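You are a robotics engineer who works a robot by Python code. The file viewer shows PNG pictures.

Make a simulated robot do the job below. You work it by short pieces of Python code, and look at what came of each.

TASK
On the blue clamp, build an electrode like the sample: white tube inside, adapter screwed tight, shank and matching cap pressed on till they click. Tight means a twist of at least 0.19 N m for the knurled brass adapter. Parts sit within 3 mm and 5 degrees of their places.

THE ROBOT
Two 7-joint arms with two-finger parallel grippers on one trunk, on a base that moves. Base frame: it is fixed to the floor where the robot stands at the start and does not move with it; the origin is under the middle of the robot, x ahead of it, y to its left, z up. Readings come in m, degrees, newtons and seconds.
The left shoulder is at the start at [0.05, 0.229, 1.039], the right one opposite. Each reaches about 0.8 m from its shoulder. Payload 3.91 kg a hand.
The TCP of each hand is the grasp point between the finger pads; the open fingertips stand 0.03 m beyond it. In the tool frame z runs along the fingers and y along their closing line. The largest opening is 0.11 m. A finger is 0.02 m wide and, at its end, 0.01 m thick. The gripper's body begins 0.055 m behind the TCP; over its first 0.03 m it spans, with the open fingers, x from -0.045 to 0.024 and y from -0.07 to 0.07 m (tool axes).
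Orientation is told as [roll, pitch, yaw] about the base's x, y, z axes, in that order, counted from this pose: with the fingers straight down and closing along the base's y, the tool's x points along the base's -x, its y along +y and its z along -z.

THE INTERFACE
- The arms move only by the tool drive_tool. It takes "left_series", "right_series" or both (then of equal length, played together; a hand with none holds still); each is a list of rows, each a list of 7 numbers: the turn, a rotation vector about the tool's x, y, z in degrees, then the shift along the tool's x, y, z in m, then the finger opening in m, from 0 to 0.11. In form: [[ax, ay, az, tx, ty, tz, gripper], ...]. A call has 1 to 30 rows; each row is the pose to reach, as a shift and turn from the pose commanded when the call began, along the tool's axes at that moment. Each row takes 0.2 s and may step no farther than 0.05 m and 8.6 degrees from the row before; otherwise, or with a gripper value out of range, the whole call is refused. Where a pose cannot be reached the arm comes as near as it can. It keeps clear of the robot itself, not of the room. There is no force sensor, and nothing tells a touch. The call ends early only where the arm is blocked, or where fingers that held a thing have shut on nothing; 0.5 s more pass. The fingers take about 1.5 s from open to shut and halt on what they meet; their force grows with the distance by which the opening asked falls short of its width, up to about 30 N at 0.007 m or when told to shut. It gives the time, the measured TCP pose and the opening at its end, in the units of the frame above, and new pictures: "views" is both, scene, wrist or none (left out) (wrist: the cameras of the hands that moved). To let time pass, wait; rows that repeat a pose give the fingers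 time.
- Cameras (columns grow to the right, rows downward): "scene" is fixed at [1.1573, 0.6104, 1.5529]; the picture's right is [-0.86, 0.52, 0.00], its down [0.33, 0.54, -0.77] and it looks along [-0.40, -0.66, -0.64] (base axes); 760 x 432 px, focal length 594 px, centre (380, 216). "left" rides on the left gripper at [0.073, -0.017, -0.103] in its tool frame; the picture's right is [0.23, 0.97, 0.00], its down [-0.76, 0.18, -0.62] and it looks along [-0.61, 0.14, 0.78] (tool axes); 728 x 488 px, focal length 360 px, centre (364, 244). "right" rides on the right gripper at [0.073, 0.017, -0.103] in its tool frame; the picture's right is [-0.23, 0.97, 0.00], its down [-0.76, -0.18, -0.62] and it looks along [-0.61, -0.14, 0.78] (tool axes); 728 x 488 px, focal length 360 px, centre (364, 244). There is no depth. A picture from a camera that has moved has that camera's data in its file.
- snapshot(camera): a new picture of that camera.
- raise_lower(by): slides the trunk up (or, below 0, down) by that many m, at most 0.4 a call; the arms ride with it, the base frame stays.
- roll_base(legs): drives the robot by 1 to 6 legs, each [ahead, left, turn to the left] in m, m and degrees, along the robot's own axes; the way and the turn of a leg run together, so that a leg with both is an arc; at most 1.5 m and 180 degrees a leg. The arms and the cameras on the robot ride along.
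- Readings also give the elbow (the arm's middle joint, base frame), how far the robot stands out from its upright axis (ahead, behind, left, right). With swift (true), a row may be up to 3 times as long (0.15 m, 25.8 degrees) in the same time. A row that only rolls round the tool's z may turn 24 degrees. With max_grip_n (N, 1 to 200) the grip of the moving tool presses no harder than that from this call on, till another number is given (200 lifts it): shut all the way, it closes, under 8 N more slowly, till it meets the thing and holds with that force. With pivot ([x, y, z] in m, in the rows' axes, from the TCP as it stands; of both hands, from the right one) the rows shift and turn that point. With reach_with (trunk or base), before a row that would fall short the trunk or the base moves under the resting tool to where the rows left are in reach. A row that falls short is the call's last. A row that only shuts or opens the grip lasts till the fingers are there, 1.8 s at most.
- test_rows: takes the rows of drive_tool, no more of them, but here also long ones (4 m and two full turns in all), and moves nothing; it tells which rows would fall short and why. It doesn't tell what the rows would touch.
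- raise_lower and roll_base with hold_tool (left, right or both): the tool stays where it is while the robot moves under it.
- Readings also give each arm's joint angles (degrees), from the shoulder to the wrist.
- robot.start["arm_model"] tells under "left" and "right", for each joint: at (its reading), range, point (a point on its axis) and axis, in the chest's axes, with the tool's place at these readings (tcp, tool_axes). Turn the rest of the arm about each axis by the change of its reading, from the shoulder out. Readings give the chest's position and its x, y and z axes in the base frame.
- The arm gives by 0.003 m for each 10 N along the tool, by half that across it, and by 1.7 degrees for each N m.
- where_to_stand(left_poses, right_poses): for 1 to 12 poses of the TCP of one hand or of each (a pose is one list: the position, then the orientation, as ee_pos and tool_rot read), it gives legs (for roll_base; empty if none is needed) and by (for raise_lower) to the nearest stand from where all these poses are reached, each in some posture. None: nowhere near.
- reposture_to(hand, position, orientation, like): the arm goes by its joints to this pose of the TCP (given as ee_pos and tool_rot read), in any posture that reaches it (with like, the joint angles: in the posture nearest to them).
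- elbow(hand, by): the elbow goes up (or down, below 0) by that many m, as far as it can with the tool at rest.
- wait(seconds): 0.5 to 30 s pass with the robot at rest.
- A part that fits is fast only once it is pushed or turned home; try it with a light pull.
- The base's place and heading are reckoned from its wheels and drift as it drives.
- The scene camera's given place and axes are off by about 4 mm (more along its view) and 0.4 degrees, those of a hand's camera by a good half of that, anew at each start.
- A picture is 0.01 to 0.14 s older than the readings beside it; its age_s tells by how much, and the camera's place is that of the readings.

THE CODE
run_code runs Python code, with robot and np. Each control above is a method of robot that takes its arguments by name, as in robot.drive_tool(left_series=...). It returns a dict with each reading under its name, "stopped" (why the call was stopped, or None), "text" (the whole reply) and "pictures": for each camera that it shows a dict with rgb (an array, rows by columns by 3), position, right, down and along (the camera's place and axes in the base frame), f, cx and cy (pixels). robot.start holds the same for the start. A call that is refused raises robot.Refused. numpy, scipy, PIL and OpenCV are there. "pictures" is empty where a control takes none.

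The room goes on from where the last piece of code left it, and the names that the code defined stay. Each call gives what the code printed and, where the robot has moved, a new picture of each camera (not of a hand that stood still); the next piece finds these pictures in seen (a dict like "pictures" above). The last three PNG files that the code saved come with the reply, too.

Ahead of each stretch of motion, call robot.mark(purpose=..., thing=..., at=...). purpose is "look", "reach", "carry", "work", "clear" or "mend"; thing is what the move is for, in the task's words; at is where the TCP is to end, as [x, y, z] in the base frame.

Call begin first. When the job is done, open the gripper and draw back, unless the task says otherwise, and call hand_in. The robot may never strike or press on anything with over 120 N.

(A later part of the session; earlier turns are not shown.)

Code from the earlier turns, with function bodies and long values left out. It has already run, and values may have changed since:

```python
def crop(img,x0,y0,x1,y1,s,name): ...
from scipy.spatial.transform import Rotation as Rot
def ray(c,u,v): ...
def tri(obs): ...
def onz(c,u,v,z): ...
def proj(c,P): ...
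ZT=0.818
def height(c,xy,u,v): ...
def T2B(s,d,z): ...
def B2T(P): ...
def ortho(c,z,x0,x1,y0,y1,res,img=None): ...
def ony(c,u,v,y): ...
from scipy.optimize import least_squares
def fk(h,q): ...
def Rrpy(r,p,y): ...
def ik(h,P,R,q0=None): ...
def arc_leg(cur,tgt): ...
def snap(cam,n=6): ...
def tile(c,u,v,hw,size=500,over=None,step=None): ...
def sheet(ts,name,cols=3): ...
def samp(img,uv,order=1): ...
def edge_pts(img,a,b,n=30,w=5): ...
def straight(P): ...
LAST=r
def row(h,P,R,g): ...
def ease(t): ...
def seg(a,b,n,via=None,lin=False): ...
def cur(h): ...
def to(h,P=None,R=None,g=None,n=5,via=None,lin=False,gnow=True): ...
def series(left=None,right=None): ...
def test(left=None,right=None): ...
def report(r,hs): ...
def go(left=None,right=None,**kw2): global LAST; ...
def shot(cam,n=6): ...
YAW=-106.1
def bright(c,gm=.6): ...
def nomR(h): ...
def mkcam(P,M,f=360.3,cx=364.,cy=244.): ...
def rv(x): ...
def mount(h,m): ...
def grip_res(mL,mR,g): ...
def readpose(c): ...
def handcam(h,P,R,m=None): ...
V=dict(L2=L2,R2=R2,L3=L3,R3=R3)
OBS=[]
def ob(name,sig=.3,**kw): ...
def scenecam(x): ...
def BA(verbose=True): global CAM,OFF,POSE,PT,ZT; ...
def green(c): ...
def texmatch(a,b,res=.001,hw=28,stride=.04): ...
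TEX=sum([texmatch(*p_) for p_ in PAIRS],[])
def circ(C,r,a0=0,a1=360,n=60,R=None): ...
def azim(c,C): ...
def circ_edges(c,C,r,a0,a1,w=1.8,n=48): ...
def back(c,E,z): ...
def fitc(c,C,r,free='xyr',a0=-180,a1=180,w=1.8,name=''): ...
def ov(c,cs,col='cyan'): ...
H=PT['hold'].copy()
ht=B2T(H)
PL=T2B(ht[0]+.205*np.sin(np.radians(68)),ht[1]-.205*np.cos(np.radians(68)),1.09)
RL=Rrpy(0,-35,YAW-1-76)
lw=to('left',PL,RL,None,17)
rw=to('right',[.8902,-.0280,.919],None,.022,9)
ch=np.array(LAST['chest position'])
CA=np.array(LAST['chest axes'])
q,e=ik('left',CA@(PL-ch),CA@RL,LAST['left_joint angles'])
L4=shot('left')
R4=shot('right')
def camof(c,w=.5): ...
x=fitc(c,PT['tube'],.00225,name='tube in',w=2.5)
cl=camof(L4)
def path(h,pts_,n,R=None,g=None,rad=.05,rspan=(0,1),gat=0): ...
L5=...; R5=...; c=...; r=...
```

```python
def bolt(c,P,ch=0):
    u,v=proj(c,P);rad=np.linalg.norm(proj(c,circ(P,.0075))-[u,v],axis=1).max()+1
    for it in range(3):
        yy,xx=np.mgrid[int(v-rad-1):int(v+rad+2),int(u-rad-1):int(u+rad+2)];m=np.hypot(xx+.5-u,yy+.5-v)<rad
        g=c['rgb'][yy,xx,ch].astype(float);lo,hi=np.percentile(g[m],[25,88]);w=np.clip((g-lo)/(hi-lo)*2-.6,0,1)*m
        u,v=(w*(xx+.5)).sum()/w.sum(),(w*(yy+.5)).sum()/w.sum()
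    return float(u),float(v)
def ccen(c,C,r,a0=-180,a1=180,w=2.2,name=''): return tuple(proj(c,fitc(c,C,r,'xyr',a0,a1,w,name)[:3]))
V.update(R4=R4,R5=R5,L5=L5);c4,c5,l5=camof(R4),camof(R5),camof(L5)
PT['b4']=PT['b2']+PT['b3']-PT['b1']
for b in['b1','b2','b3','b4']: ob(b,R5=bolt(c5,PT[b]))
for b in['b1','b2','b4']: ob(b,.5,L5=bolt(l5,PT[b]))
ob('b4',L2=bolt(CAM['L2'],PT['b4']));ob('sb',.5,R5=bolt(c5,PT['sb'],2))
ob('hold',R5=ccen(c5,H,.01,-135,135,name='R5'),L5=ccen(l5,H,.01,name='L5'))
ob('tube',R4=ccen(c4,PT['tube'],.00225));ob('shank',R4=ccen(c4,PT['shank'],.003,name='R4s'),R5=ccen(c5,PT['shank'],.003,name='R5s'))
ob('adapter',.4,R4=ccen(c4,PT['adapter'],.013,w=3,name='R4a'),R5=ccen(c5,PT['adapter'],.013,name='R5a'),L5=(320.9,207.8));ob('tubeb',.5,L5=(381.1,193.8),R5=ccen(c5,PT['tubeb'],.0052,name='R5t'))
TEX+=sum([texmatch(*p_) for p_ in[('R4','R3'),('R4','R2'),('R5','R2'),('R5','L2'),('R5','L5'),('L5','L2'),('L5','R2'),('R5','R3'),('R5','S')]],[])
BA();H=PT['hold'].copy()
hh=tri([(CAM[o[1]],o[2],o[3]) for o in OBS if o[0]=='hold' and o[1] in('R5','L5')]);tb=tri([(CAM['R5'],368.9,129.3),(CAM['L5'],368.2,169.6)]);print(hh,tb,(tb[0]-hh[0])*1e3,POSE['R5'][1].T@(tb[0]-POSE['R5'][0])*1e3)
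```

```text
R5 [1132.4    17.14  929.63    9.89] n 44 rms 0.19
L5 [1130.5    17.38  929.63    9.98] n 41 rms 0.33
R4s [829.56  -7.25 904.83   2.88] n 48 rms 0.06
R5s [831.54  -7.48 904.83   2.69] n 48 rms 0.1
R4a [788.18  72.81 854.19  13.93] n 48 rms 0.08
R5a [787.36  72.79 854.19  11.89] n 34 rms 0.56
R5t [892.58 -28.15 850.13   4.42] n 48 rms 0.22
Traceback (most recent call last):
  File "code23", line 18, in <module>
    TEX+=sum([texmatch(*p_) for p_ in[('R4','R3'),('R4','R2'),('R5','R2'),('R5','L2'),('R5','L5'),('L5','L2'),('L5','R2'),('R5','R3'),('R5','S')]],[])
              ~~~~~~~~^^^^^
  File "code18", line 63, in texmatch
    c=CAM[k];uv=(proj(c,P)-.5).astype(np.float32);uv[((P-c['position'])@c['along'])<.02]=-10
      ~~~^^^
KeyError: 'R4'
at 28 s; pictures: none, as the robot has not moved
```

```python
OBS=[o for o in OBS if not(o[0]=='adapter' and o[1] in('R5','R3'))]
ob('adapter',.4,R5=ccen(c5,PT['adapter']+[.002,0,0],.014,name='R5a'),R3=ccen(CAM['R3'],PT['adapter'],.014,name='R3a'))
BA(False)
TEX+=sum([texmatch(*p_) for p_ in[('R4','R3'),('R4','R2'),('R5','R2'),('R5','L2'),('R5','L5'),('L5','L2'),('L5','R2'),('R5','R3'),('R5','S')]],[])
BA();H=PT['hold'].copy()
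hh=tri([(CAM[o[1]],o[2],o[3]) for o in OBS if o[0]=='hold' and o[1] in('R5','L5')]);tb=tri([(CAM['R5'],368.9,129.3),(CAM['L5'],368.2,169.6)]);print(hh,tb,(tb[0]-hh[0])*1e3,POSE['R5'][1].T@(tb[0]-POSE['R5'][0])*1e3)
```

```text
R5a [789.78  72.43 854.19  14.01] n 46 rms 0.25
R3a [788.    72.77 854.19  14.  ] n 48 rms 0.08
R4 R3 5 [-0.22 -0.11] [0.14 0.14]
R4 R2 4 [-0.2  -0.15] [0.08 0.09]
R5 R2 12 [-0.15  0.05] [0.18 0.18]
R5 L2 15 [-0.07  0.03] [0.24 0.13]
R5 L5 3 [-0.75 -0.01] [0.43 0.16]
L5 L2 20 [0.5 0.1] [0.28 0.16]
L5 R2 7 [0.66 0.17] [0.22 0.16]
R5 S 11 [-0.25  0.07] [0.13 0.21]
mounts [-0.31  1.43 -0.31 -0.05  0.11 -0.33] [ 2.98 -1.51 -6.69 -0.04  0.4   0.13] [0.31 0.12 0.55 0.03 0.06 0.04] scene [-4.34 -5.43 -3.43 -0.21 -0.02 -1.55] off [-0.77 -0.02 -0.93  0.08 -0.07 -0.    0.14 -0.37  0.48  0.07  0.05  0.01] ZT 0.8200323288447969 0.6073957182176402
L2 [-0.6  -0.31 -0.06 -0.01 -0.01  0.02]
R2 [-0.08 -0.48  0.58 -0.06 -0.01  0.03]
L3 [-1.41  0.23 -2.18  0.2  -0.11 -0.11]
R3 [ 0.33 -0.57  0.12  0.13  0.06  0.02]
R4 [-0.21 -0.48  0.36  0.11  0.05  0.  ]
R5 [ 0.55  0.04  1.02  0.12  0.16 -0.  ]
L5 [-0.59  0.01 -1.01  0.11 -0.12  0.06]
T_rk1 [0.7986 0.0291 0.8201] [0.6 0.5 0.7] {'R3': [-0.1, 0.1], 'R2': [0.5, 0.1], 'S': [0.2, 0.6]}
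T_rk2 [ 0.9319 -0.0156  0.8201] [0.5 0.5 0.7] {'R3': [-0.1, 0.0], 'R2': [0.0, 0.1], 'S': [-0.3, 0.3]}
adapter [0.7879 0.0731 0.8539] [0.6 0.4 0.8] {'R2': [-0.1, 0.6], 'S': [0.3, -0.0], 'R4': [0.0, 0.0], 'L5': [0.0, 0.2], 'R5': [-0.0, -0.2], 'R3': [0.1, -0.2]}
b1 [1.0979 0.0629 0.8362] [0.4 0.4 0.7] {'R2': [-0.0, -0.1], 'L2': [0.1, -0.0], 'S': [0.1, 0.0], 'R5': [0.0, 0.1], 'L5': [0.1, 0.1]}
b2 [1.187  0.0332 0.8361] [0.4 0.4 0.7] {'R2': [-0.1, -0.1], 'L2': [-0.2, -0.0], 'S': [-0.2, -0.1], 'R5': [0.1, -0.0], 'L5': [0.1, 0.3]}
b3 [1.0777 0.0022 0.8362] [0.4 0.4 0.7] {'R2': [-0.3, -0.2], 'L2': [0.2, 0.1], 'S': [0.0, -0.0], 'R5': [0.0, 0.1]}
b4 [ 1.1667 -0.0275  0.8358] [0.4 0.5 0.9] {'R5': [0.0, -0.0], 'L5': [0.0, -0.0], 'L2': [-0.0, 0.0]}
cone [ 0.7849 -0.2428  0.8493] [1.5 1.1 1.5] {'L3': [-0.0, 0.0], 'S': [-0.0, 0.1]}
hold [1.1325 0.0178 0.9302] [0.3 0.4 0.6] {'R2': [-0.1, 0.2], 'L2': [-0.6, 0.2], 'S': [-0.0, 0.0], 'R5': [0.2, -0.3], 'L5': [-0.0, -0.0]}
rk1 [0.7989 0.0289 0.8497] [0.6 0.5 0.8] {'R3': [-0.2, 0.1], 'R2': [0.4, 0.3], 'S': [-0.1, 1.3]}
rk2 [ 0.9321 -0.0155  0.8497] [0.5 0.5 0.8] {'R3': [0.4, -0.0], 'R2': [-0.6, 0.2], 'S': [0.3, 0.2]}
rk3 [ 0.9161 -0.0636  0.8497] [0.5 0.6 0.8] {'R3': [0.1, 0.0], 'R2': [-0.1, 0.1], 'S': [0.0, 0.2]}
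rk4 [ 0.7827 -0.019   0.8497] [0.7 0.6 0.8] {'R3': [-0.1, 0.1], 'R2': [0.0, -0.3], 'S': [-0.1, -0.0]}
sb [ 1.2547 -0.2251  0.8362] [0.5 0.6 0.7] {'L3': [-0.2, 0.0], 'L2': [0.0, 0.1], 'S': [-0.0, 0.1], 'R5': [0.2, -0.2]}
shank [ 0.8291 -0.0075  0.9042] [0.5 0.4 0.8] {'R2': [-0.0, 0.1], 'L2': [0.2, 0.1], 'R3': [0.0, -0.0], 'S': [0.0, 0.2], 'R4': [-0.0, 0.0], 'R5': [-0.1, 0.0]}
tube [ 0.8904 -0.0284  0.9114] [0.4 0.5 0.9] {'R2': [0.1, 0.1], 'L2': [-0.3, -0.0], 'R3': [-0.0, 0.2], 'S': [0.1, 0.2], 'R4': [0.1, -0.1]}
tubeb [ 0.8907 -0.0284  0.8497] [0.5 0.5 0.8] {'R2': [0.2, 0.0], 'L2': [0.2, -0.4], 'R3': [0.0, 0.1], 'S': [0.1, 0.2], 'L5': [-0.2, 0.1], 'R5': [-0.1, 0.4]}
(array([1.1323, 0.0177, 0.9301]), [np.float64(2.9181967459986642e-05), np.float64(2.918196745997495e-05)]) (array([1.1333, 0.0188, 0.9428]), [np.float64(9.175222260726742e-05), np.float64(9.175222260732848e-05)]) [ 1.0122  1.1081 12.7073] [ 0.782   0.2138 95.21  ]
at 28 s; pictures: none, as the robot has not moved
```

```python
P_=cur('right')[0]+[-.0009,-.0010,0]
robot.mark(purpose='carry',thing='white tube',at=[1.132,0.017,0.984])
a=cur('right');zs=[.002,.006,.010,.014,.019,.026,.034,.042,.048,.0527]
r=go(right=[(P_-[0,0,z],a[1],0) for z in zs])
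L6=shot('left');R6=shot('right')
sheet([tile(R5,370,200,30,500),tile(R6,370,200,30,500),tile(L6,370,170,40,500)],'a.png',3)
```

```text
right cmd [1.1317 0.0169 0.9843] err mm [-0.  -1.   3.4] rot [-0.2, 0.2, -106.2] roterr [ 0.25  0.14 -0.1 ] w 0.0064 q [91.7, 11.0, -92.6, 88.6, -88.0, 88.0, -102.5]
t 29.9 stopped None chest [1.2363, 0.4456, 1.1804] {"right joints allow a turn about the tool's z of": [270.0, -70.0]}
at 30 s; pictures: scene, right, a.png
```

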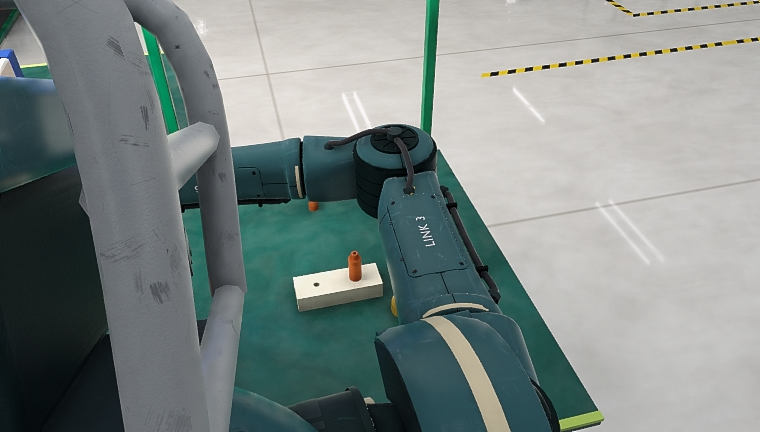

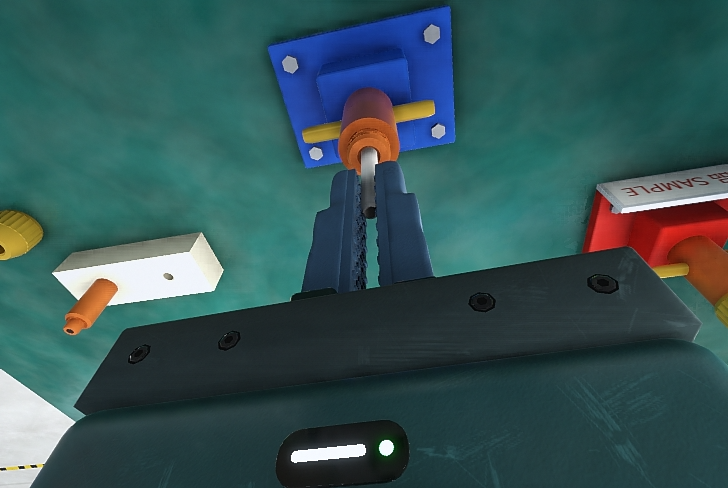

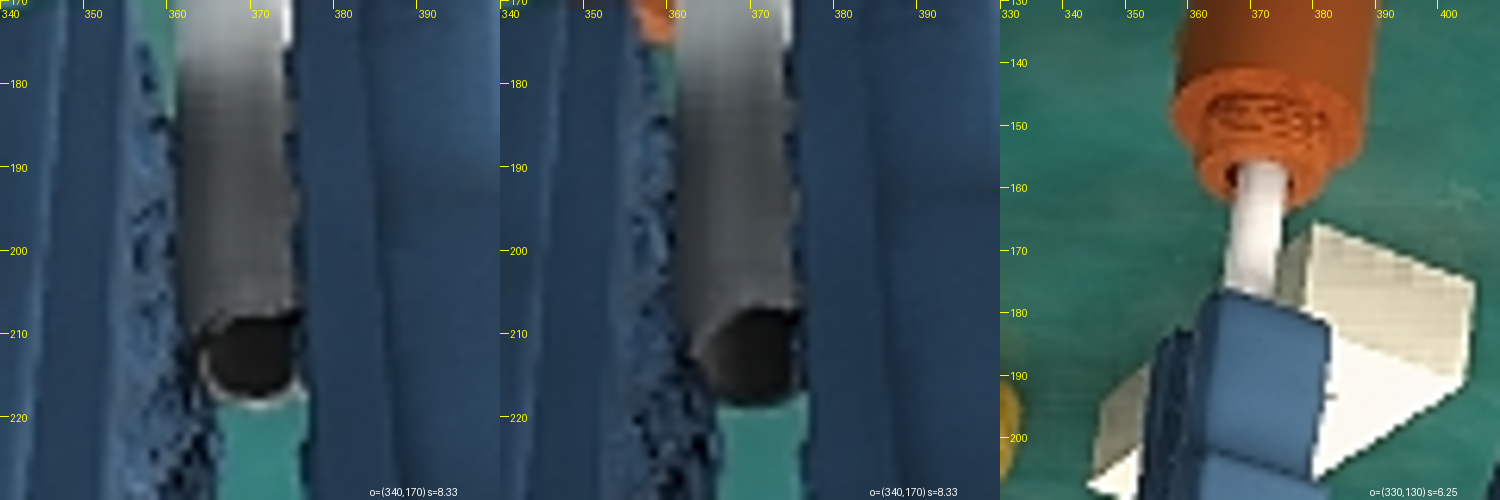

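```python
def pnp(cs,names=('b1','b2','b3','b4'),extra=()):
    c=camof(cs,1);h=cs['h'];Pr,Rr=readpose(cs);O=[(PT[b],bolt(c,PT[b])) for b in names]+list(extra)
    def f(x):
        k=handcam(h,Pr+x[:3]/1e3,rv(x[3:])@Rr);return np.concatenate([(proj(k,P)-uv)/.2 for P,uv in O]+[x[:3]/.7,x[3:]/.07])
    s=least_squares(f,np.zeros(6),loss='soft_l1',f_scale=1.5);P=Pr+s.x[:3]/1e3;R=rv(s.x[3:])@Rr
    print('pnp',P,'minus cmd',((P-cs['cmd'][0])*1e3).round(2),'rot',np.degrees(Rot.from_matrix(R@cs['cmd'][1].T).as_rotvec()).round(2),'res',(s.fun[:-6]*.2).round(1))
    k=handcam(h,P,R);k.update(rgb=cs['rgb'],P=P,R=R);return k
k5=pnp(R5);k6=pnp(R6);print('depth',H[2]-(k6['P'][2]-.0955))
```

```text
pnp [1.1331 0.0179 1.0381] minus cmd [0.48 0.04 1.06] rot [ 0.11  0.14 -0.02] res [-0.   0.1  0.  -0.1  0.   0.1 -0.  -0.1]
pnp [1.132  0.0163 0.9879] minus cmd [ 0.32 -0.52  3.62] rot [ 0.27  0.07 -0.01] res [-0.   0.   0.  -0.1  0.1  0.2 -0.  -0. ]
depth 0.037800286213928946
at 30 s; pictures: none, as the robot has not moved
```

```python
robot.mark(purpose='work',thing='white tube',at=[1.132,0.017,0.987])
r=go(right=to('right',cur('right')[0]-[0,0,.004],n=3))
R7=shot('right');k7=pnp(R7);print('depth',H[2]-(k7['P'][2]-.0955))
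sheet([tile(R6,370,200,30,500),tile(R7,370,200,30,500)],'a.png',2)
```

```text
right cmd [1.1317 0.0169 0.9803] err mm [ 0.1 -1.1  7.3] rot [-0.2, 0.2, -106.2] roterr [ 0.25  0.14 -0.1 ] w 0.0067 q [91.6, 10.9, -92.6, 88.5, -88.0, 88.1, -102.6]
t 30.6 stopped None chest [1.2363, 0.4459, 1.1803] {"right joints allow a turn about the tool's z of": [270.0, -70.0]}
pnp [1.1322 0.0164 0.9879] minus cmd [ 0.47 -0.51  7.63] rot [ 0.28  0.08 -0.02] res [-0.  -0.   0.  -0.1  0.1  0.3 -0.1 -0.1]
depth 0.037793028279685004
at 31 s; pictures: scene, a.png
```

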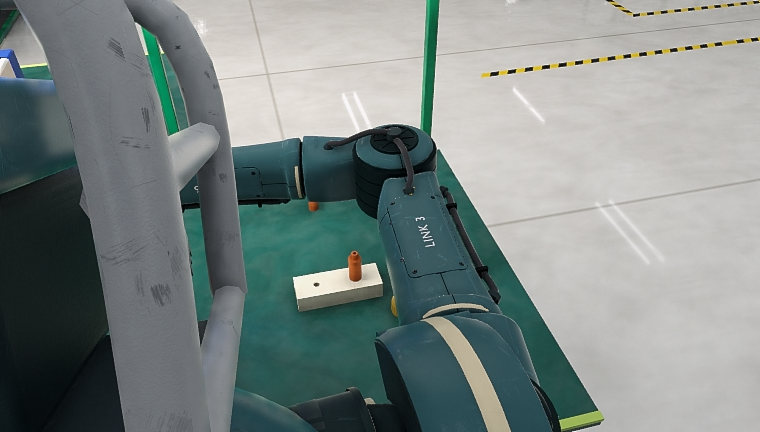

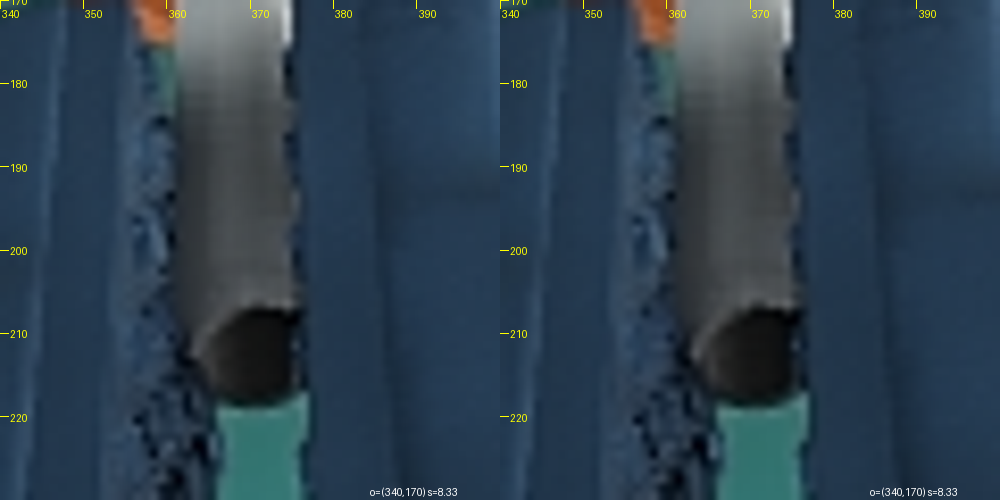

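```python
robot.mark(purpose='clear',thing='white tube',at=[1.132,0.017,0.987])
a=cur('right');P_=a[0]+[0,0,.0065]
r=go(right=[(P_,a[1],0),(P_,a[1],.025)])
A=PT['adapter'];Pg=np.array([A[0]+.0002,A[1]+.0005,.8525])
robot.mark(purpose='reach',thing='knurled brass adapter',at=[0.788,0.073,0.853])
w=path('right',[[P_[0],P_[1],1.06],[Pg[0],Pg[1],.98],Pg],21,g=.06,rad=[.05,.08]);test(right=w)
r=go(right=w)
R8=shot('right');L8=shot('left');c=camof(R8)
x=fitc(c,A,.014,name='ad top',w=3);print('in tool',c['R'].T@(x[:3]-c['P'])*1e3)
sheet([tile(c,*proj(c,A-[0,0,.01]),70,700,ov(c,[x])),tile(L8,368,180,35,700)],'a.png',2)
```

```text
right cmd [1.1317 0.0169 0.9868] err mm [ 0.3 -0.8  0.4] rot [0.3, 0.2, -106.0] roterr [ 0.11 -0.34  0.1 ] w 0.0247 q [91.6, 11.4, -92.5, 89.0, -88.2, 87.6, -102.5]
t 31.4 stopped None chest [1.2374, 0.4452, 1.1799] {"right joints allow a turn about the tool's z of": [270.0, -70.0]}
right_series max step 0.0382 0.0
every row is in reach
right cmd [0.7881 0.0736 0.8525] err mm [-0.  -1.9  1.4] rot [0.0, 0.3, -106.1] roterr [ 0.29 -0.08 -0.  ] w 0.0596 q [77.6, 55.3, -97.0, 88.6, -97.0, 72.9, -145.1]
t 36.1 stopped None chest [1.2374, 0.4451, 1.1797] {"right joints allow a turn about the tool's z of": [320.0, -20.0]}
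ad top [787.52  74.35 853.93  13.94] n 46 rms 0.06
in tool [ 1.7025 -1.6613 -0.32  ]
at 36 s; pictures: scene, right, a.png
```

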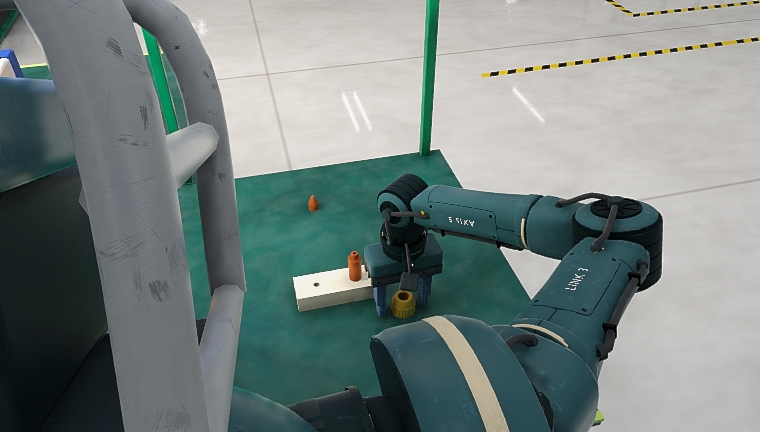

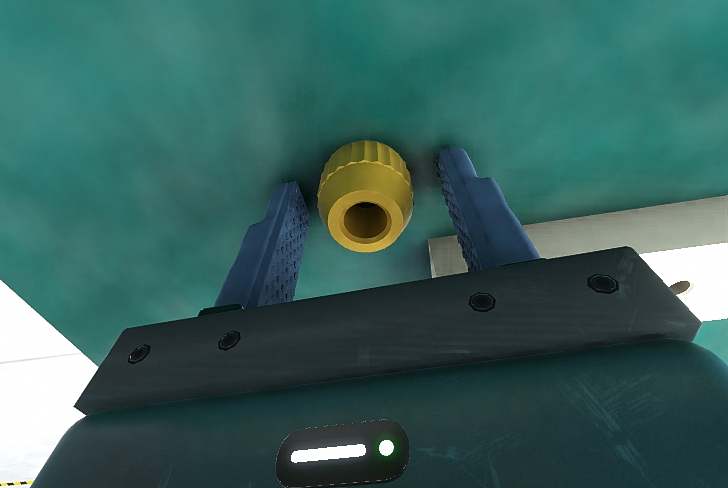

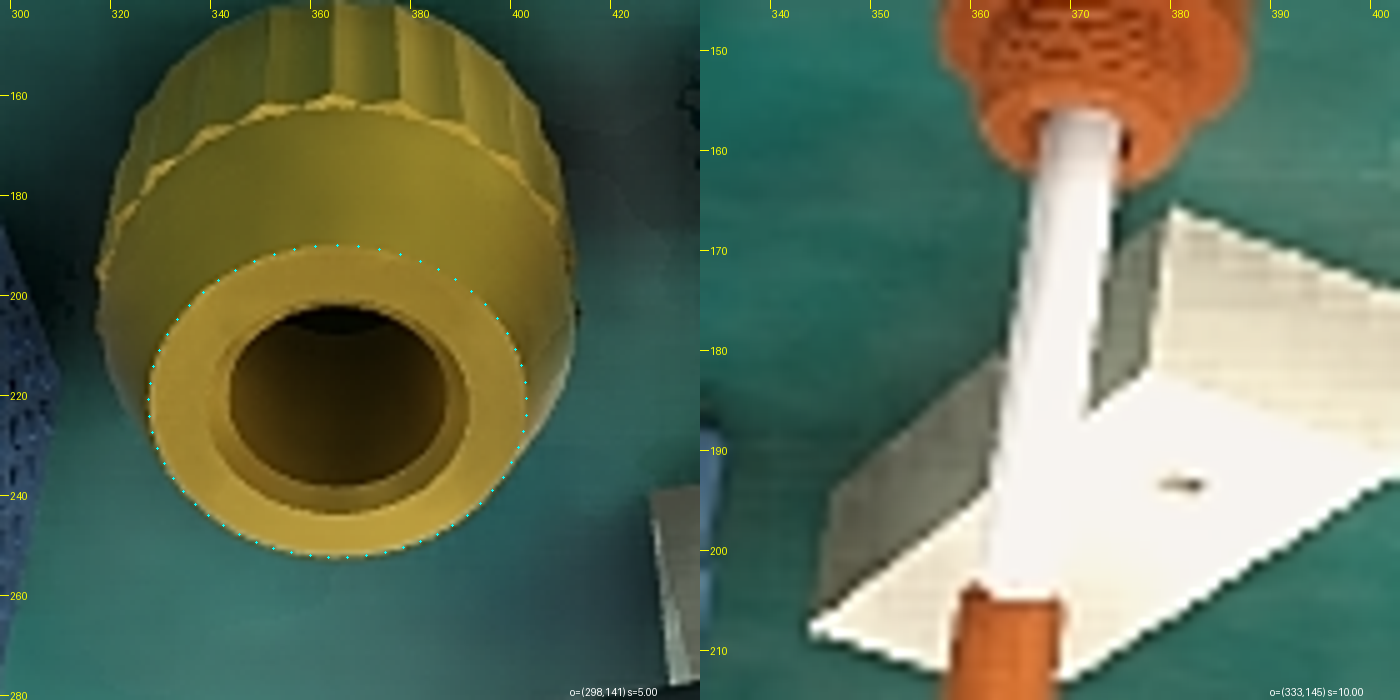

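```python
a=cur('right');P_=a[0]+a[1]@[.0014,-.0016,.0005]
r=go(right=[(P_,a[1],.05),(P_,a[1],0)],max_grip_n=15)
R9=shot('right');c=camof(R9)
x=fitc(c,A,.014,name='ad top',w=4);print('in tool',c['R'].T@(x[:3]-c['P'])*1e3)
x2=fitc(c,[*x[:2],ZT],.0185,name='ad bottom',a0=-70,a1=70,w=3)
sheet([tile(c,*proj(c,A-[0,0,.015]),70,700,ov(c,[x,x2]))],'a.png',1)
```

```text
right cmd [0.787  0.0754 0.852 ] err mm [-0.1 -2.2  1.1] rot [0.0, 0.3, -106.1] roterr [ 0.29 -0.08 -0.  ] w 0.0363 q [77.4, 55.7, -97.0, 88.9, -97.0, 72.7, -145.3]
t 37.6 stopped None chest [1.2374, 0.4451, 1.1797] {"right joints allow a turn about the tool's z of": [320.0, -20.0]}
ad top [787.28  74.23 853.93  13.92] n 47 rms 0.1
in tool [ 0.1091  0.0879 -1.2383]
ad bottom [786.8   73.21 820.03  19.11] n 47 rms 0.12
at 38 s; pictures: scene, right, a.png
```

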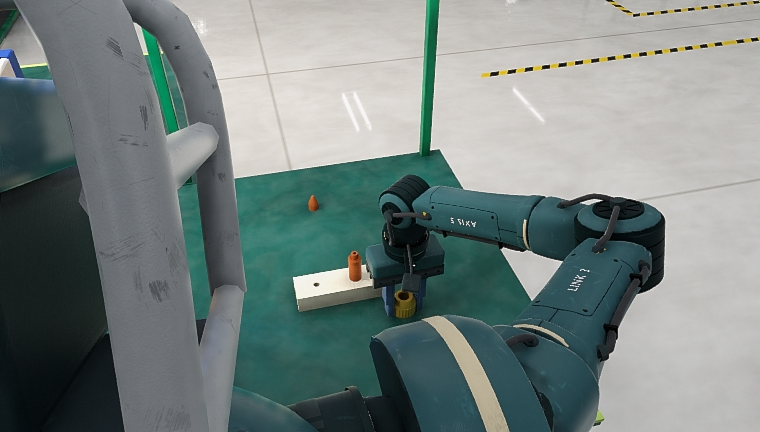

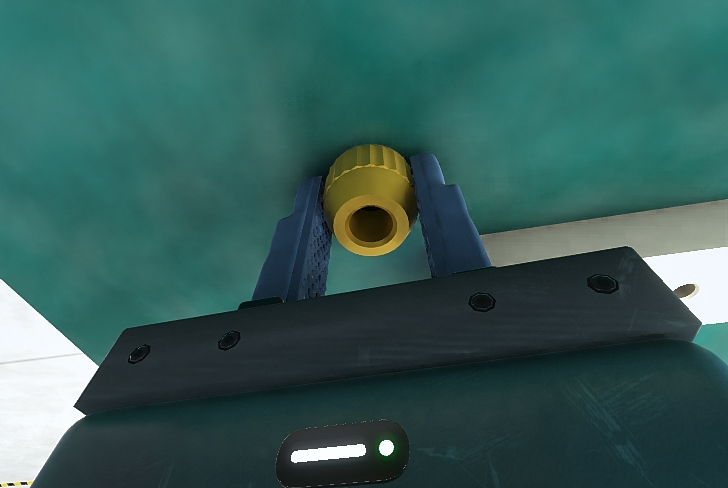

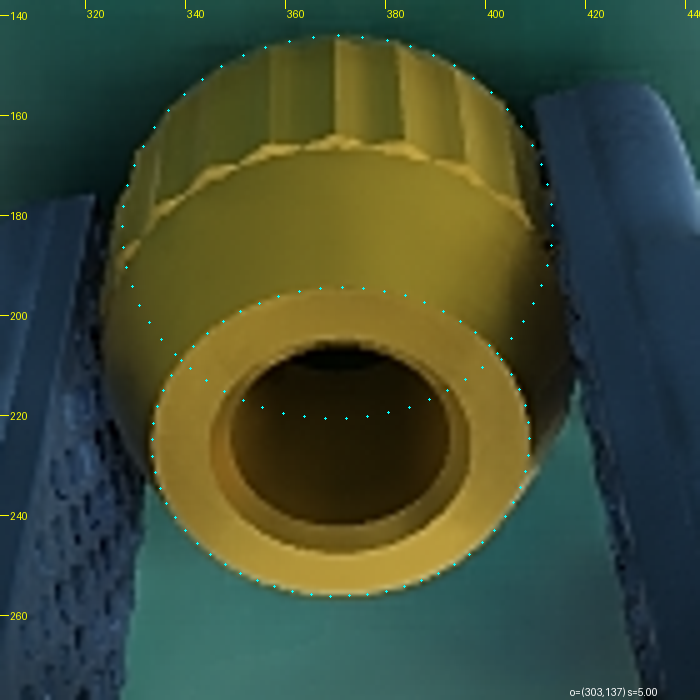

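```python
P_=cur('right')[0];Pa=np.array([1.1321,.0182,.967]);YA=YAW+58
robot.mark(purpose='carry',thing='knurled brass adapter',at=[1.132,0.018,0.967])
w=path('right',[[P_[0],P_[1],1.0],[Pa[0],Pa[1],1.085],Pa],25,R=Rrpy(0,0,YA),rad=[.1,.055],rspan=(.1,.72));test(right=w)
print([(round(np.linalg.norm(x[0][:2]-Pa[:2]),3),round(x[0][2],3)) for x in w][12:])
r=go(right=w)
R10=shot('right');L10=shot('left');c=camof(R10)
sheet([tile(c,*proj(c,H+[0,0,.01]),70,700,ov(c,[np.r_[H-[0,0,.01],.016]])),tile(L10,368,168,35,700)],'a.png',2)
```

```text
right_series max step 0.0359 5.9
every row is in reach
[(np.float64(0.171), np.float64(1.043)), (np.float64(0.137), np.float64(1.052)), (np.float64(0.103), np.float64(1.06)), (np.float64(0.071), np.float64(1.068)), (np.float64(0.04), np.float64(1.074)), (np.float64(0.013), np.float64(1.067)), (np.float64(0.001), np.float64(1.044)), (np.float64(0.0), np.float64(1.022)), (np.float64(0.0), np.float64(1.002)), (np.float64(0.0), np.float64(0.987)), (np.float64(0.0), np.float64(0.976)), (np.float64(0.0), np.float64(0.969)), (np.float64(0.0), np.float64(0.967))]
right cmd [1.1321 0.0182 0.967 ] err mm [-1.2 -0.8 -1. ] rot [0.1, 0.2, -47.9] roterr [0.22 0.06 0.2 ] w 0.0362 q [90.2, 11.1, -94.0, 89.0, -89.6, 86.2, -160.2]
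t 42.9 stopped None chest [1.2354, 0.4444, 1.1785] {"right joints allow a turn about the tool's z of": [330.0, -10.0]}
at 43 s; pictures: scene, right, a.png
```

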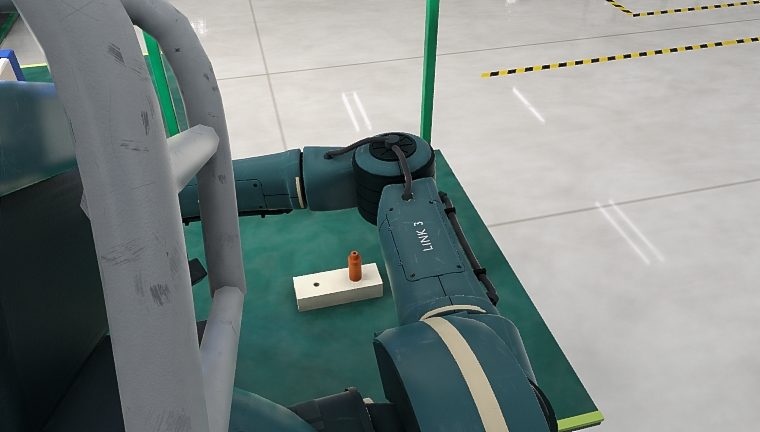

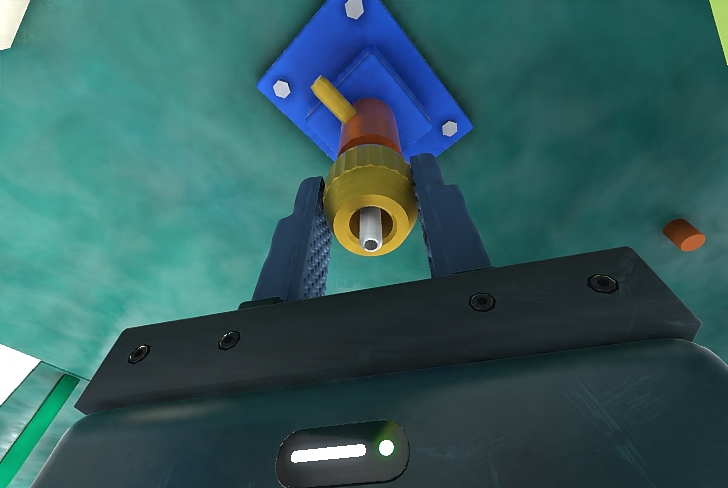

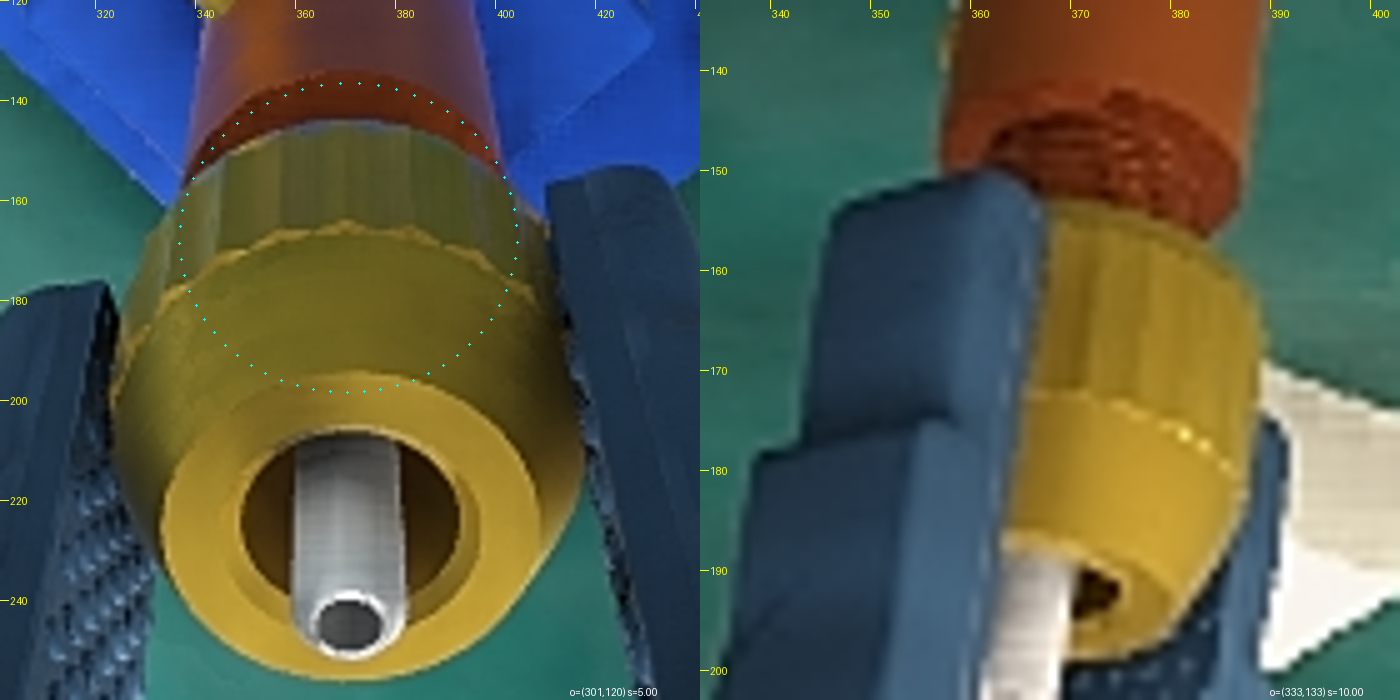

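```python
def pnpL(cs,names=('b1','b2','b4')):
    c=CAM['L5'];P0_,R0_=POSE['L5'];k=dict(c);k['rgb']=cs['rgb']
    d=np.array([np.array(bolt(k,PT[b]))-bolt(c,PT[b]) for b in names]);print('left shift',d.round(2).tolist());m=np.median(d,0);k['cx']+=m[0];k['cy']+=m[1];return k
def fitm(arcs,x0,free,w=2.5,name=''):
    # arcs: (cam, key z, key r, a0, a1); x0: dict in m
    x=dict(x0)
    for it in range(4):
        Es=[circ_edges(c,[x['x'],x['y'],x[kz]],x[kr],a0,a1,w if it<2 else 1.2,40) for c,kz,kr,a0,a1 in arcs]
        def f(y):
            z=dict(x);z.update(zip(free,y/1e3));out=[]
            for (c,kz,kr,a0,a1),E in zip(arcs,Es):
                C=np.array([z['x'],z['y'],z[kz]]);D=lambda E_:np.linalg.norm(back(c,E_,C[2])-C,axis=1)-z[kr]
                d=D(E);g=np.hypot(D(E+[.01,0])-d,D(E+[0,.01])-d)/.01;out.append(d/g)
            return np.concatenate(out)
        s=least_squares(f,np.array([x[k] for k in free])*1e3,loss='soft_l1',f_scale=.25);x.update(zip(free,s.x/1e3))
    print(name,{k:round(float(v)*1e3,2) for k,v in x.items()},'rms px',np.sqrt(np.mean(s.fun**2)).round(2));return x
def ovm(c,x,pairs,col='cyan'): return ov(c,[[x['x'],x['y'],x[a],x[b]] for a,b in pairs],col)
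k10=pnp(R10,('b2','b3'));l10=pnpL(L10)
hb=fitm([(CAM['R5'],'z','r',-140,140),(CAM['L5'],'z','r',-110,110),(CAM['R5'],'z2','r2',-135,135),(CAM['L5'],'z2','r2',-180,180)],dict(x=H[0],y=H[1],z=.92,r=.016,z2=.93,r2=.01),['x','y','z','r','z2','r2'],name='holder')
hb2=fitm([(k10,'z','r',-60,60),(l10,'z','r',-20,80)],hb,['x','y'],name='holder now')
ab=fitm([(k10,'z','r',-65,65),(k10,'z2','r2',-180,180),(l10,'z','r',-5,85),(l10,'z2','r2',-15,170)],dict(x=H[0],y=H[1],z=.9345,r=.0188,z2=.968,r2=.014),['x','y','z','r','z2','r2'],name='adapter')
print('in tool',k10['R'].T@(np.array([ab['x'],ab['y'],ab['z']])-k10['P'])*1e3)
sheet([tile(c,*proj(c,H+[0,0,.012]),hw,700,ovm(c,ab,[('z','r'),('z2','r2')])+ovm(c,hb2,[('z','r')],'white')) for c,hw in[(k10,70),(l10,35)]],'a.png',2)
```

```text
pnp [1.1324 0.0166 0.9674] minus cmd [ 0.26 -1.59  0.38] rot [ 0.27 -0.07  0.2 ] res [ 0.   0.1 -0.  -0.1]
left shift [[0.17, -0.2], [0.14, -0.28], [0.07, -0.32]]
holder {'x': 1132.34, 'y': 17.71, 'z': 919.95, 'r': 16.01, 'z2': 930.15, 'r2': 9.88} rms px 0.28
holder now {'x': 1132.31, 'y': 17.34, 'z': 919.95, 'r': 16.01, 'z2': 930.15, 'r2': 9.88} rms px 0.42
adapter {'x': 1132.59, 'y': 16.51, 'z': 934.76, 'r': 18.57, 'z2': 968.19, 'r2': 14.0} rms px 0.38
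in tool [-0.3085 -0.0223 32.6131]
at 43 s; pictures: a.png
```

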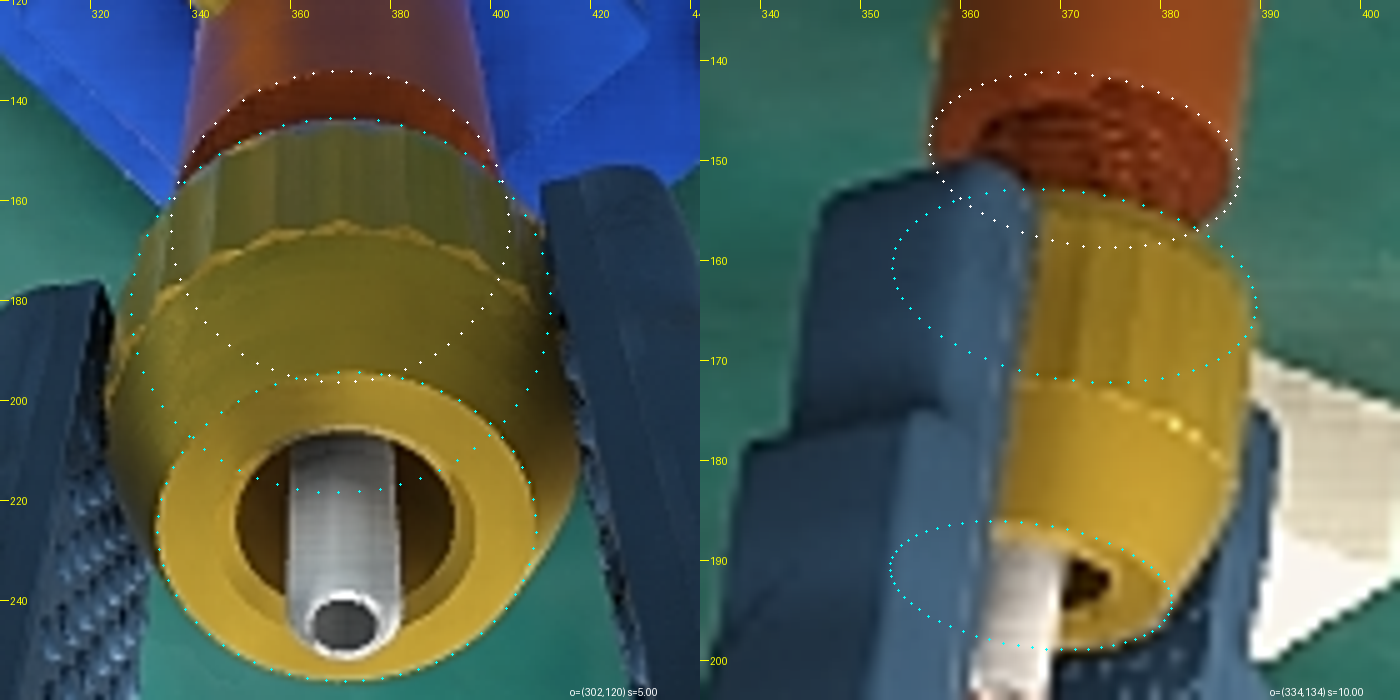

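```python
a=cur('right');P_=a[0]+[-.0003,.0009,0]
robot.mark(purpose='carry',thing='knurled brass adapter',at=[1.132,0.018,0.955])
r=go(right=[(P_-[0,0,z],a[1],0) for z in(.0015,.004,.007,.010,.012)])
R11=shot('right');L11=shot('left');k11=pnp(R11,('b2','b3'));l11=pnpL(L11)
print('adapter bottom',k11['P'][2]-.0326)
sheet([tile(k11,370,190,70,700),tile(l11,368,163,35,700)],'a.png',2)
```

```text
right cmd [1.1318 0.0191 0.955 ] err mm [ 0.7 -0.5  5.1] rot [-0.1, 0.0, -47.9] roterr [-0.07  0.07  0.2 ] w 0.0362 q [89.6, 11.2, -94.4, 89.3, -90.4, 85.5, -160.1]
t 44.1 stopped None chest [1.2357, 0.4453, 1.1788] {"right joints allow a turn about the tool's z of": [330.0, -10.0]}
pnp [1.1322 0.0177 0.9614] minus cmd [ 0.41 -1.44  6.4 ] rot [-0.05  0.01  0.19] res [ 0.   0.1 -0.  -0. ]
left shift [[0.36, -0.48], [0.84, -0.53], [0.56, -0.69]]
adapter bottom 0.9288035996059972
at 44 s; pictures: scene, right, a.png
```

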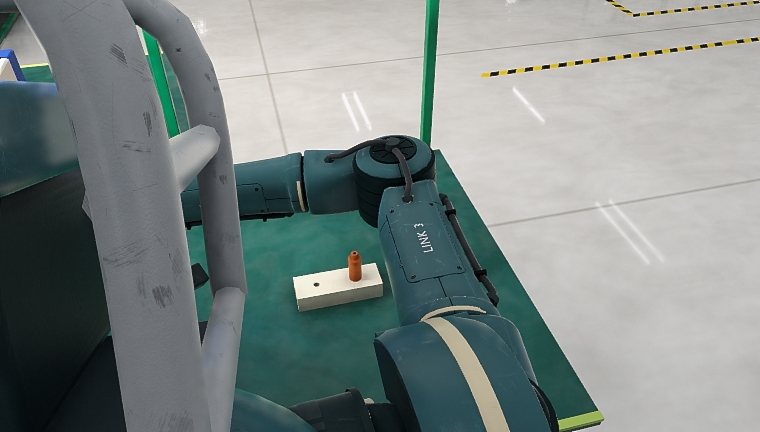

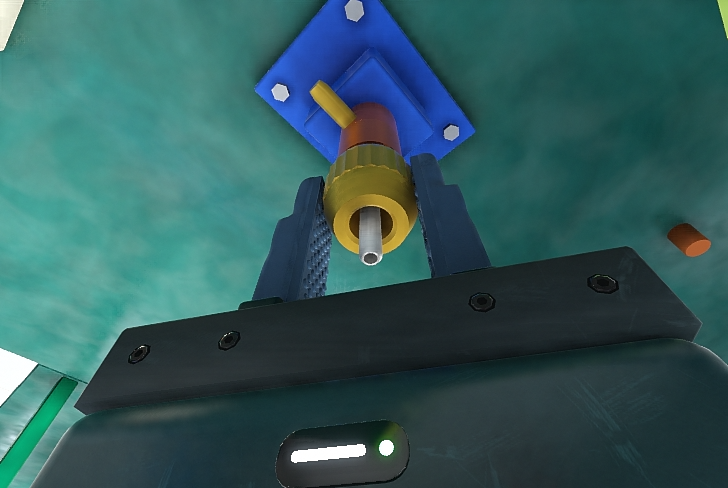

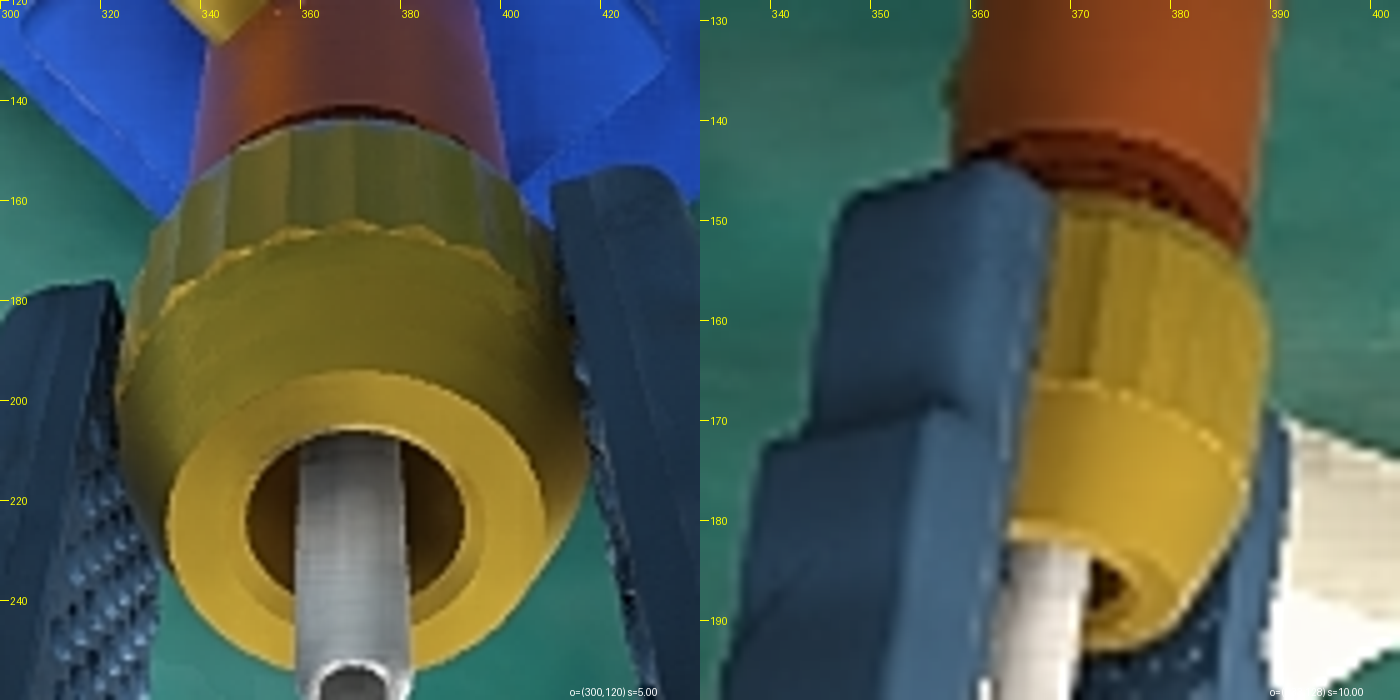

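```python
robot.mark(purpose='work',thing='knurled brass adapter',at=[1.132,0.018,0.953])
def spin(angs,dz=0,g=0):
    a=cur('right');return [(a[0]+[0,0,dz],a[1]@rv([0,0,t]),g) for t in angs]
r=go(right=spin([5,18,36,56,76,96,112,120],dz=.0015))
R12=shot('right');L12=shot('left')
def visb(cs):
    c=camof(cs,1);out=[]
    for b in('b1','b2','b3','b4'):
        u,v=proj(c,PT[b])
        if 12<v<300 and c['rgb'][int(v)-2:int(v)+3,int(u)-2:int(u)+3].min()>95 and not(300<u<440 and v>135): out.append(b)
    print(out);return out
k12=pnp(R12,visb(R12));print('adapter bottom',k12['P'][2]-.0326)
sheet([tile(k12,370,190,70,700),tile(L12,368,163,35,700)],'a.png',2)
```

```text
right cmd [1.1318 0.0191 0.9565] err mm [ 0.7 -1.1  4. ] rot [0.1, 0.0, -167.9] roterr [-0.1  -0.02  0.2 ] w 0.036 q [89.1, 11.3, -94.1, 89.4, -91.0, 85.7, -40.0]
t 46.1 stopped None chest [1.2359, 0.4442, 1.1798] {"right joints allow a turn about the tool's z of": [210.0, -130.0]}
['b2', 'b4']
pnp [1.1321 0.0181 0.9604] minus cmd [ 0.3  -1.05  3.94] rot [-0.18 -0.04  0.24] res [-0.2  0.3  0.2 -0.2]
adapter bottom 0.9278413353313099
at 46 s; pictures: scene, right, a.png
```

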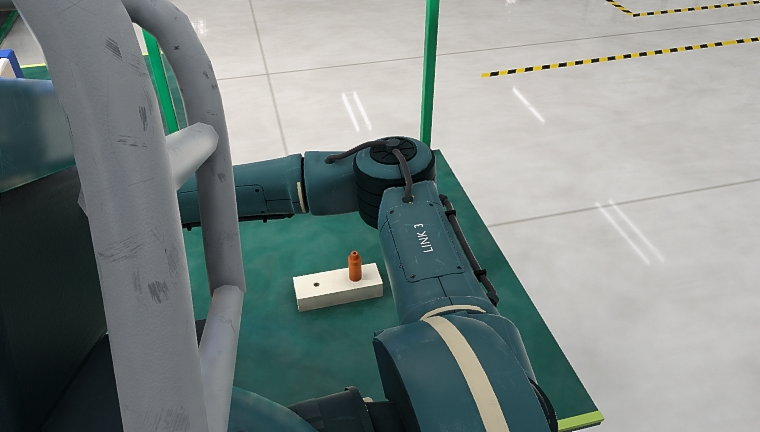

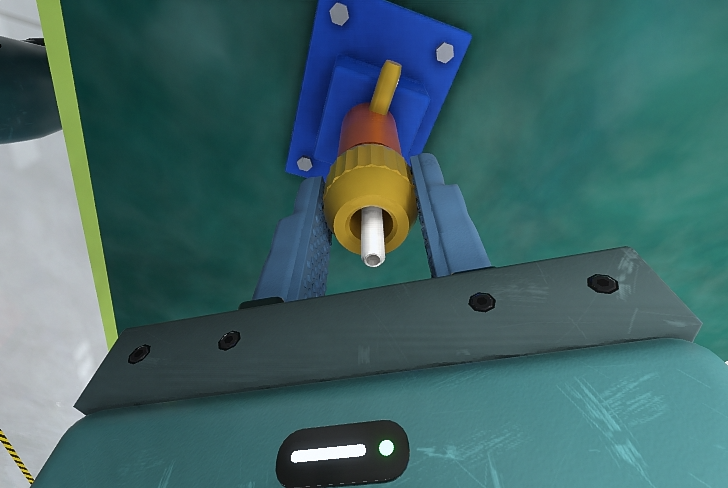

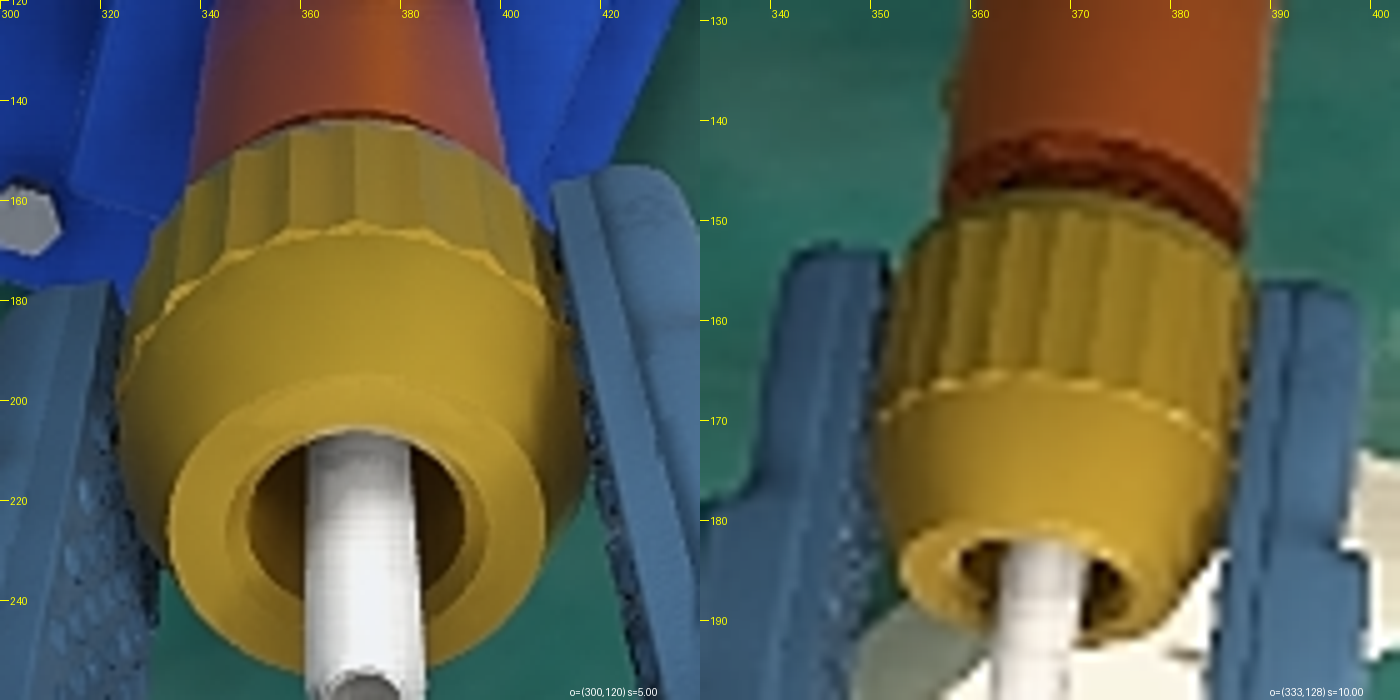

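```python
def sideA(Lc,zg,a0=-80,a1=80,free=('y','z','z2')):
    l=pnpL(Lc);h_=fitm([(l,'z','r',max(a0,-60),min(a1,60))],hb,['z'],w=1.2,name='shoulder')
    x=fitm([(l,'z','r',a0,a1),(l,'z2','r2',a0,a1+50)],dict(ab,x=hb['x'],y=hb['y'],z=zg,z2=zg+.0334),list(free),w=1.8,name='adapter');return l,x
l11,x11=sideA(L11,.9288,0,80,('z','z2'));l12,x12=sideA(L12,.928,0,80,('z','z2'));l12,x12=sideA(L12,.928)
fitm([(l12,'z2','r2',-150,150),(k12,'z2','r2',-150,150)],x12,['x','y','z2'],name='top');fitm([(l12,'z','r',-85,85),(k12,'z','r',-65,65)],x12,['x','y','z'],name='bottom')
sheet([tile(l,368,165,32,700,ovm(l,x,[('z','r'),('z2','r2')])) for l,x in[(l11,x11),(l12,x12)]],'a.png',2)
```

```text
left shift [[0.36, -0.48], [0.84, -0.53], [0.56, -0.69]]
shoulder {'x': 1132.34, 'y': 17.71, 'z': 919.94, 'r': 16.01, 'z2': 930.15, 'r2': 9.88} rms px 0.15
adapter {'x': 1132.34, 'y': 17.71, 'z': 928.51, 'r': 18.57, 'z2': 962.16, 'r2': 14.0} rms px 0.43
left shift [[0.37, -0.16], [0.6, -0.22], [0.33, -0.31]]
shoulder {'x': 1132.34, 'y': 17.71, 'z': 919.88, 'r': 16.01, 'z2': 930.15, 'r2': 9.88} rms px 0.23
adapter {'x': 1132.34, 'y': 17.71, 'z': 928.16, 'r': 18.57, 'z2': 961.52, 'r2': 14.0} rms px 0.14
left shift [[0.37, -0.16], [0.6, -0.22], [0.33, -0.31]]
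shoulder {'x': 1132.34, 'y': 17.71, 'z': 920.08, 'r': 16.01, 'z2': 930.15, 'r2': 9.88} rms px 0.23
adapter {'x': 1132.34, 'y': 17.78, 'z': 928.21, 'r': 18.57, 'z2': 961.53, 'r2': 14.0} rms px 0.31
top {'x': 1131.83, 'y': 17.89, 'z': 928.21, 'r': 18.57, 'z2': 961.21, 'r2': 14.0} rms px 0.26
bottom {'x': 1131.79, 'y': 17.8, 'z': 927.86, 'r': 18.57, 'z2': 961.53, 'r2': 14.0} rms px 0.29
at 46 s; pictures: a.png
```

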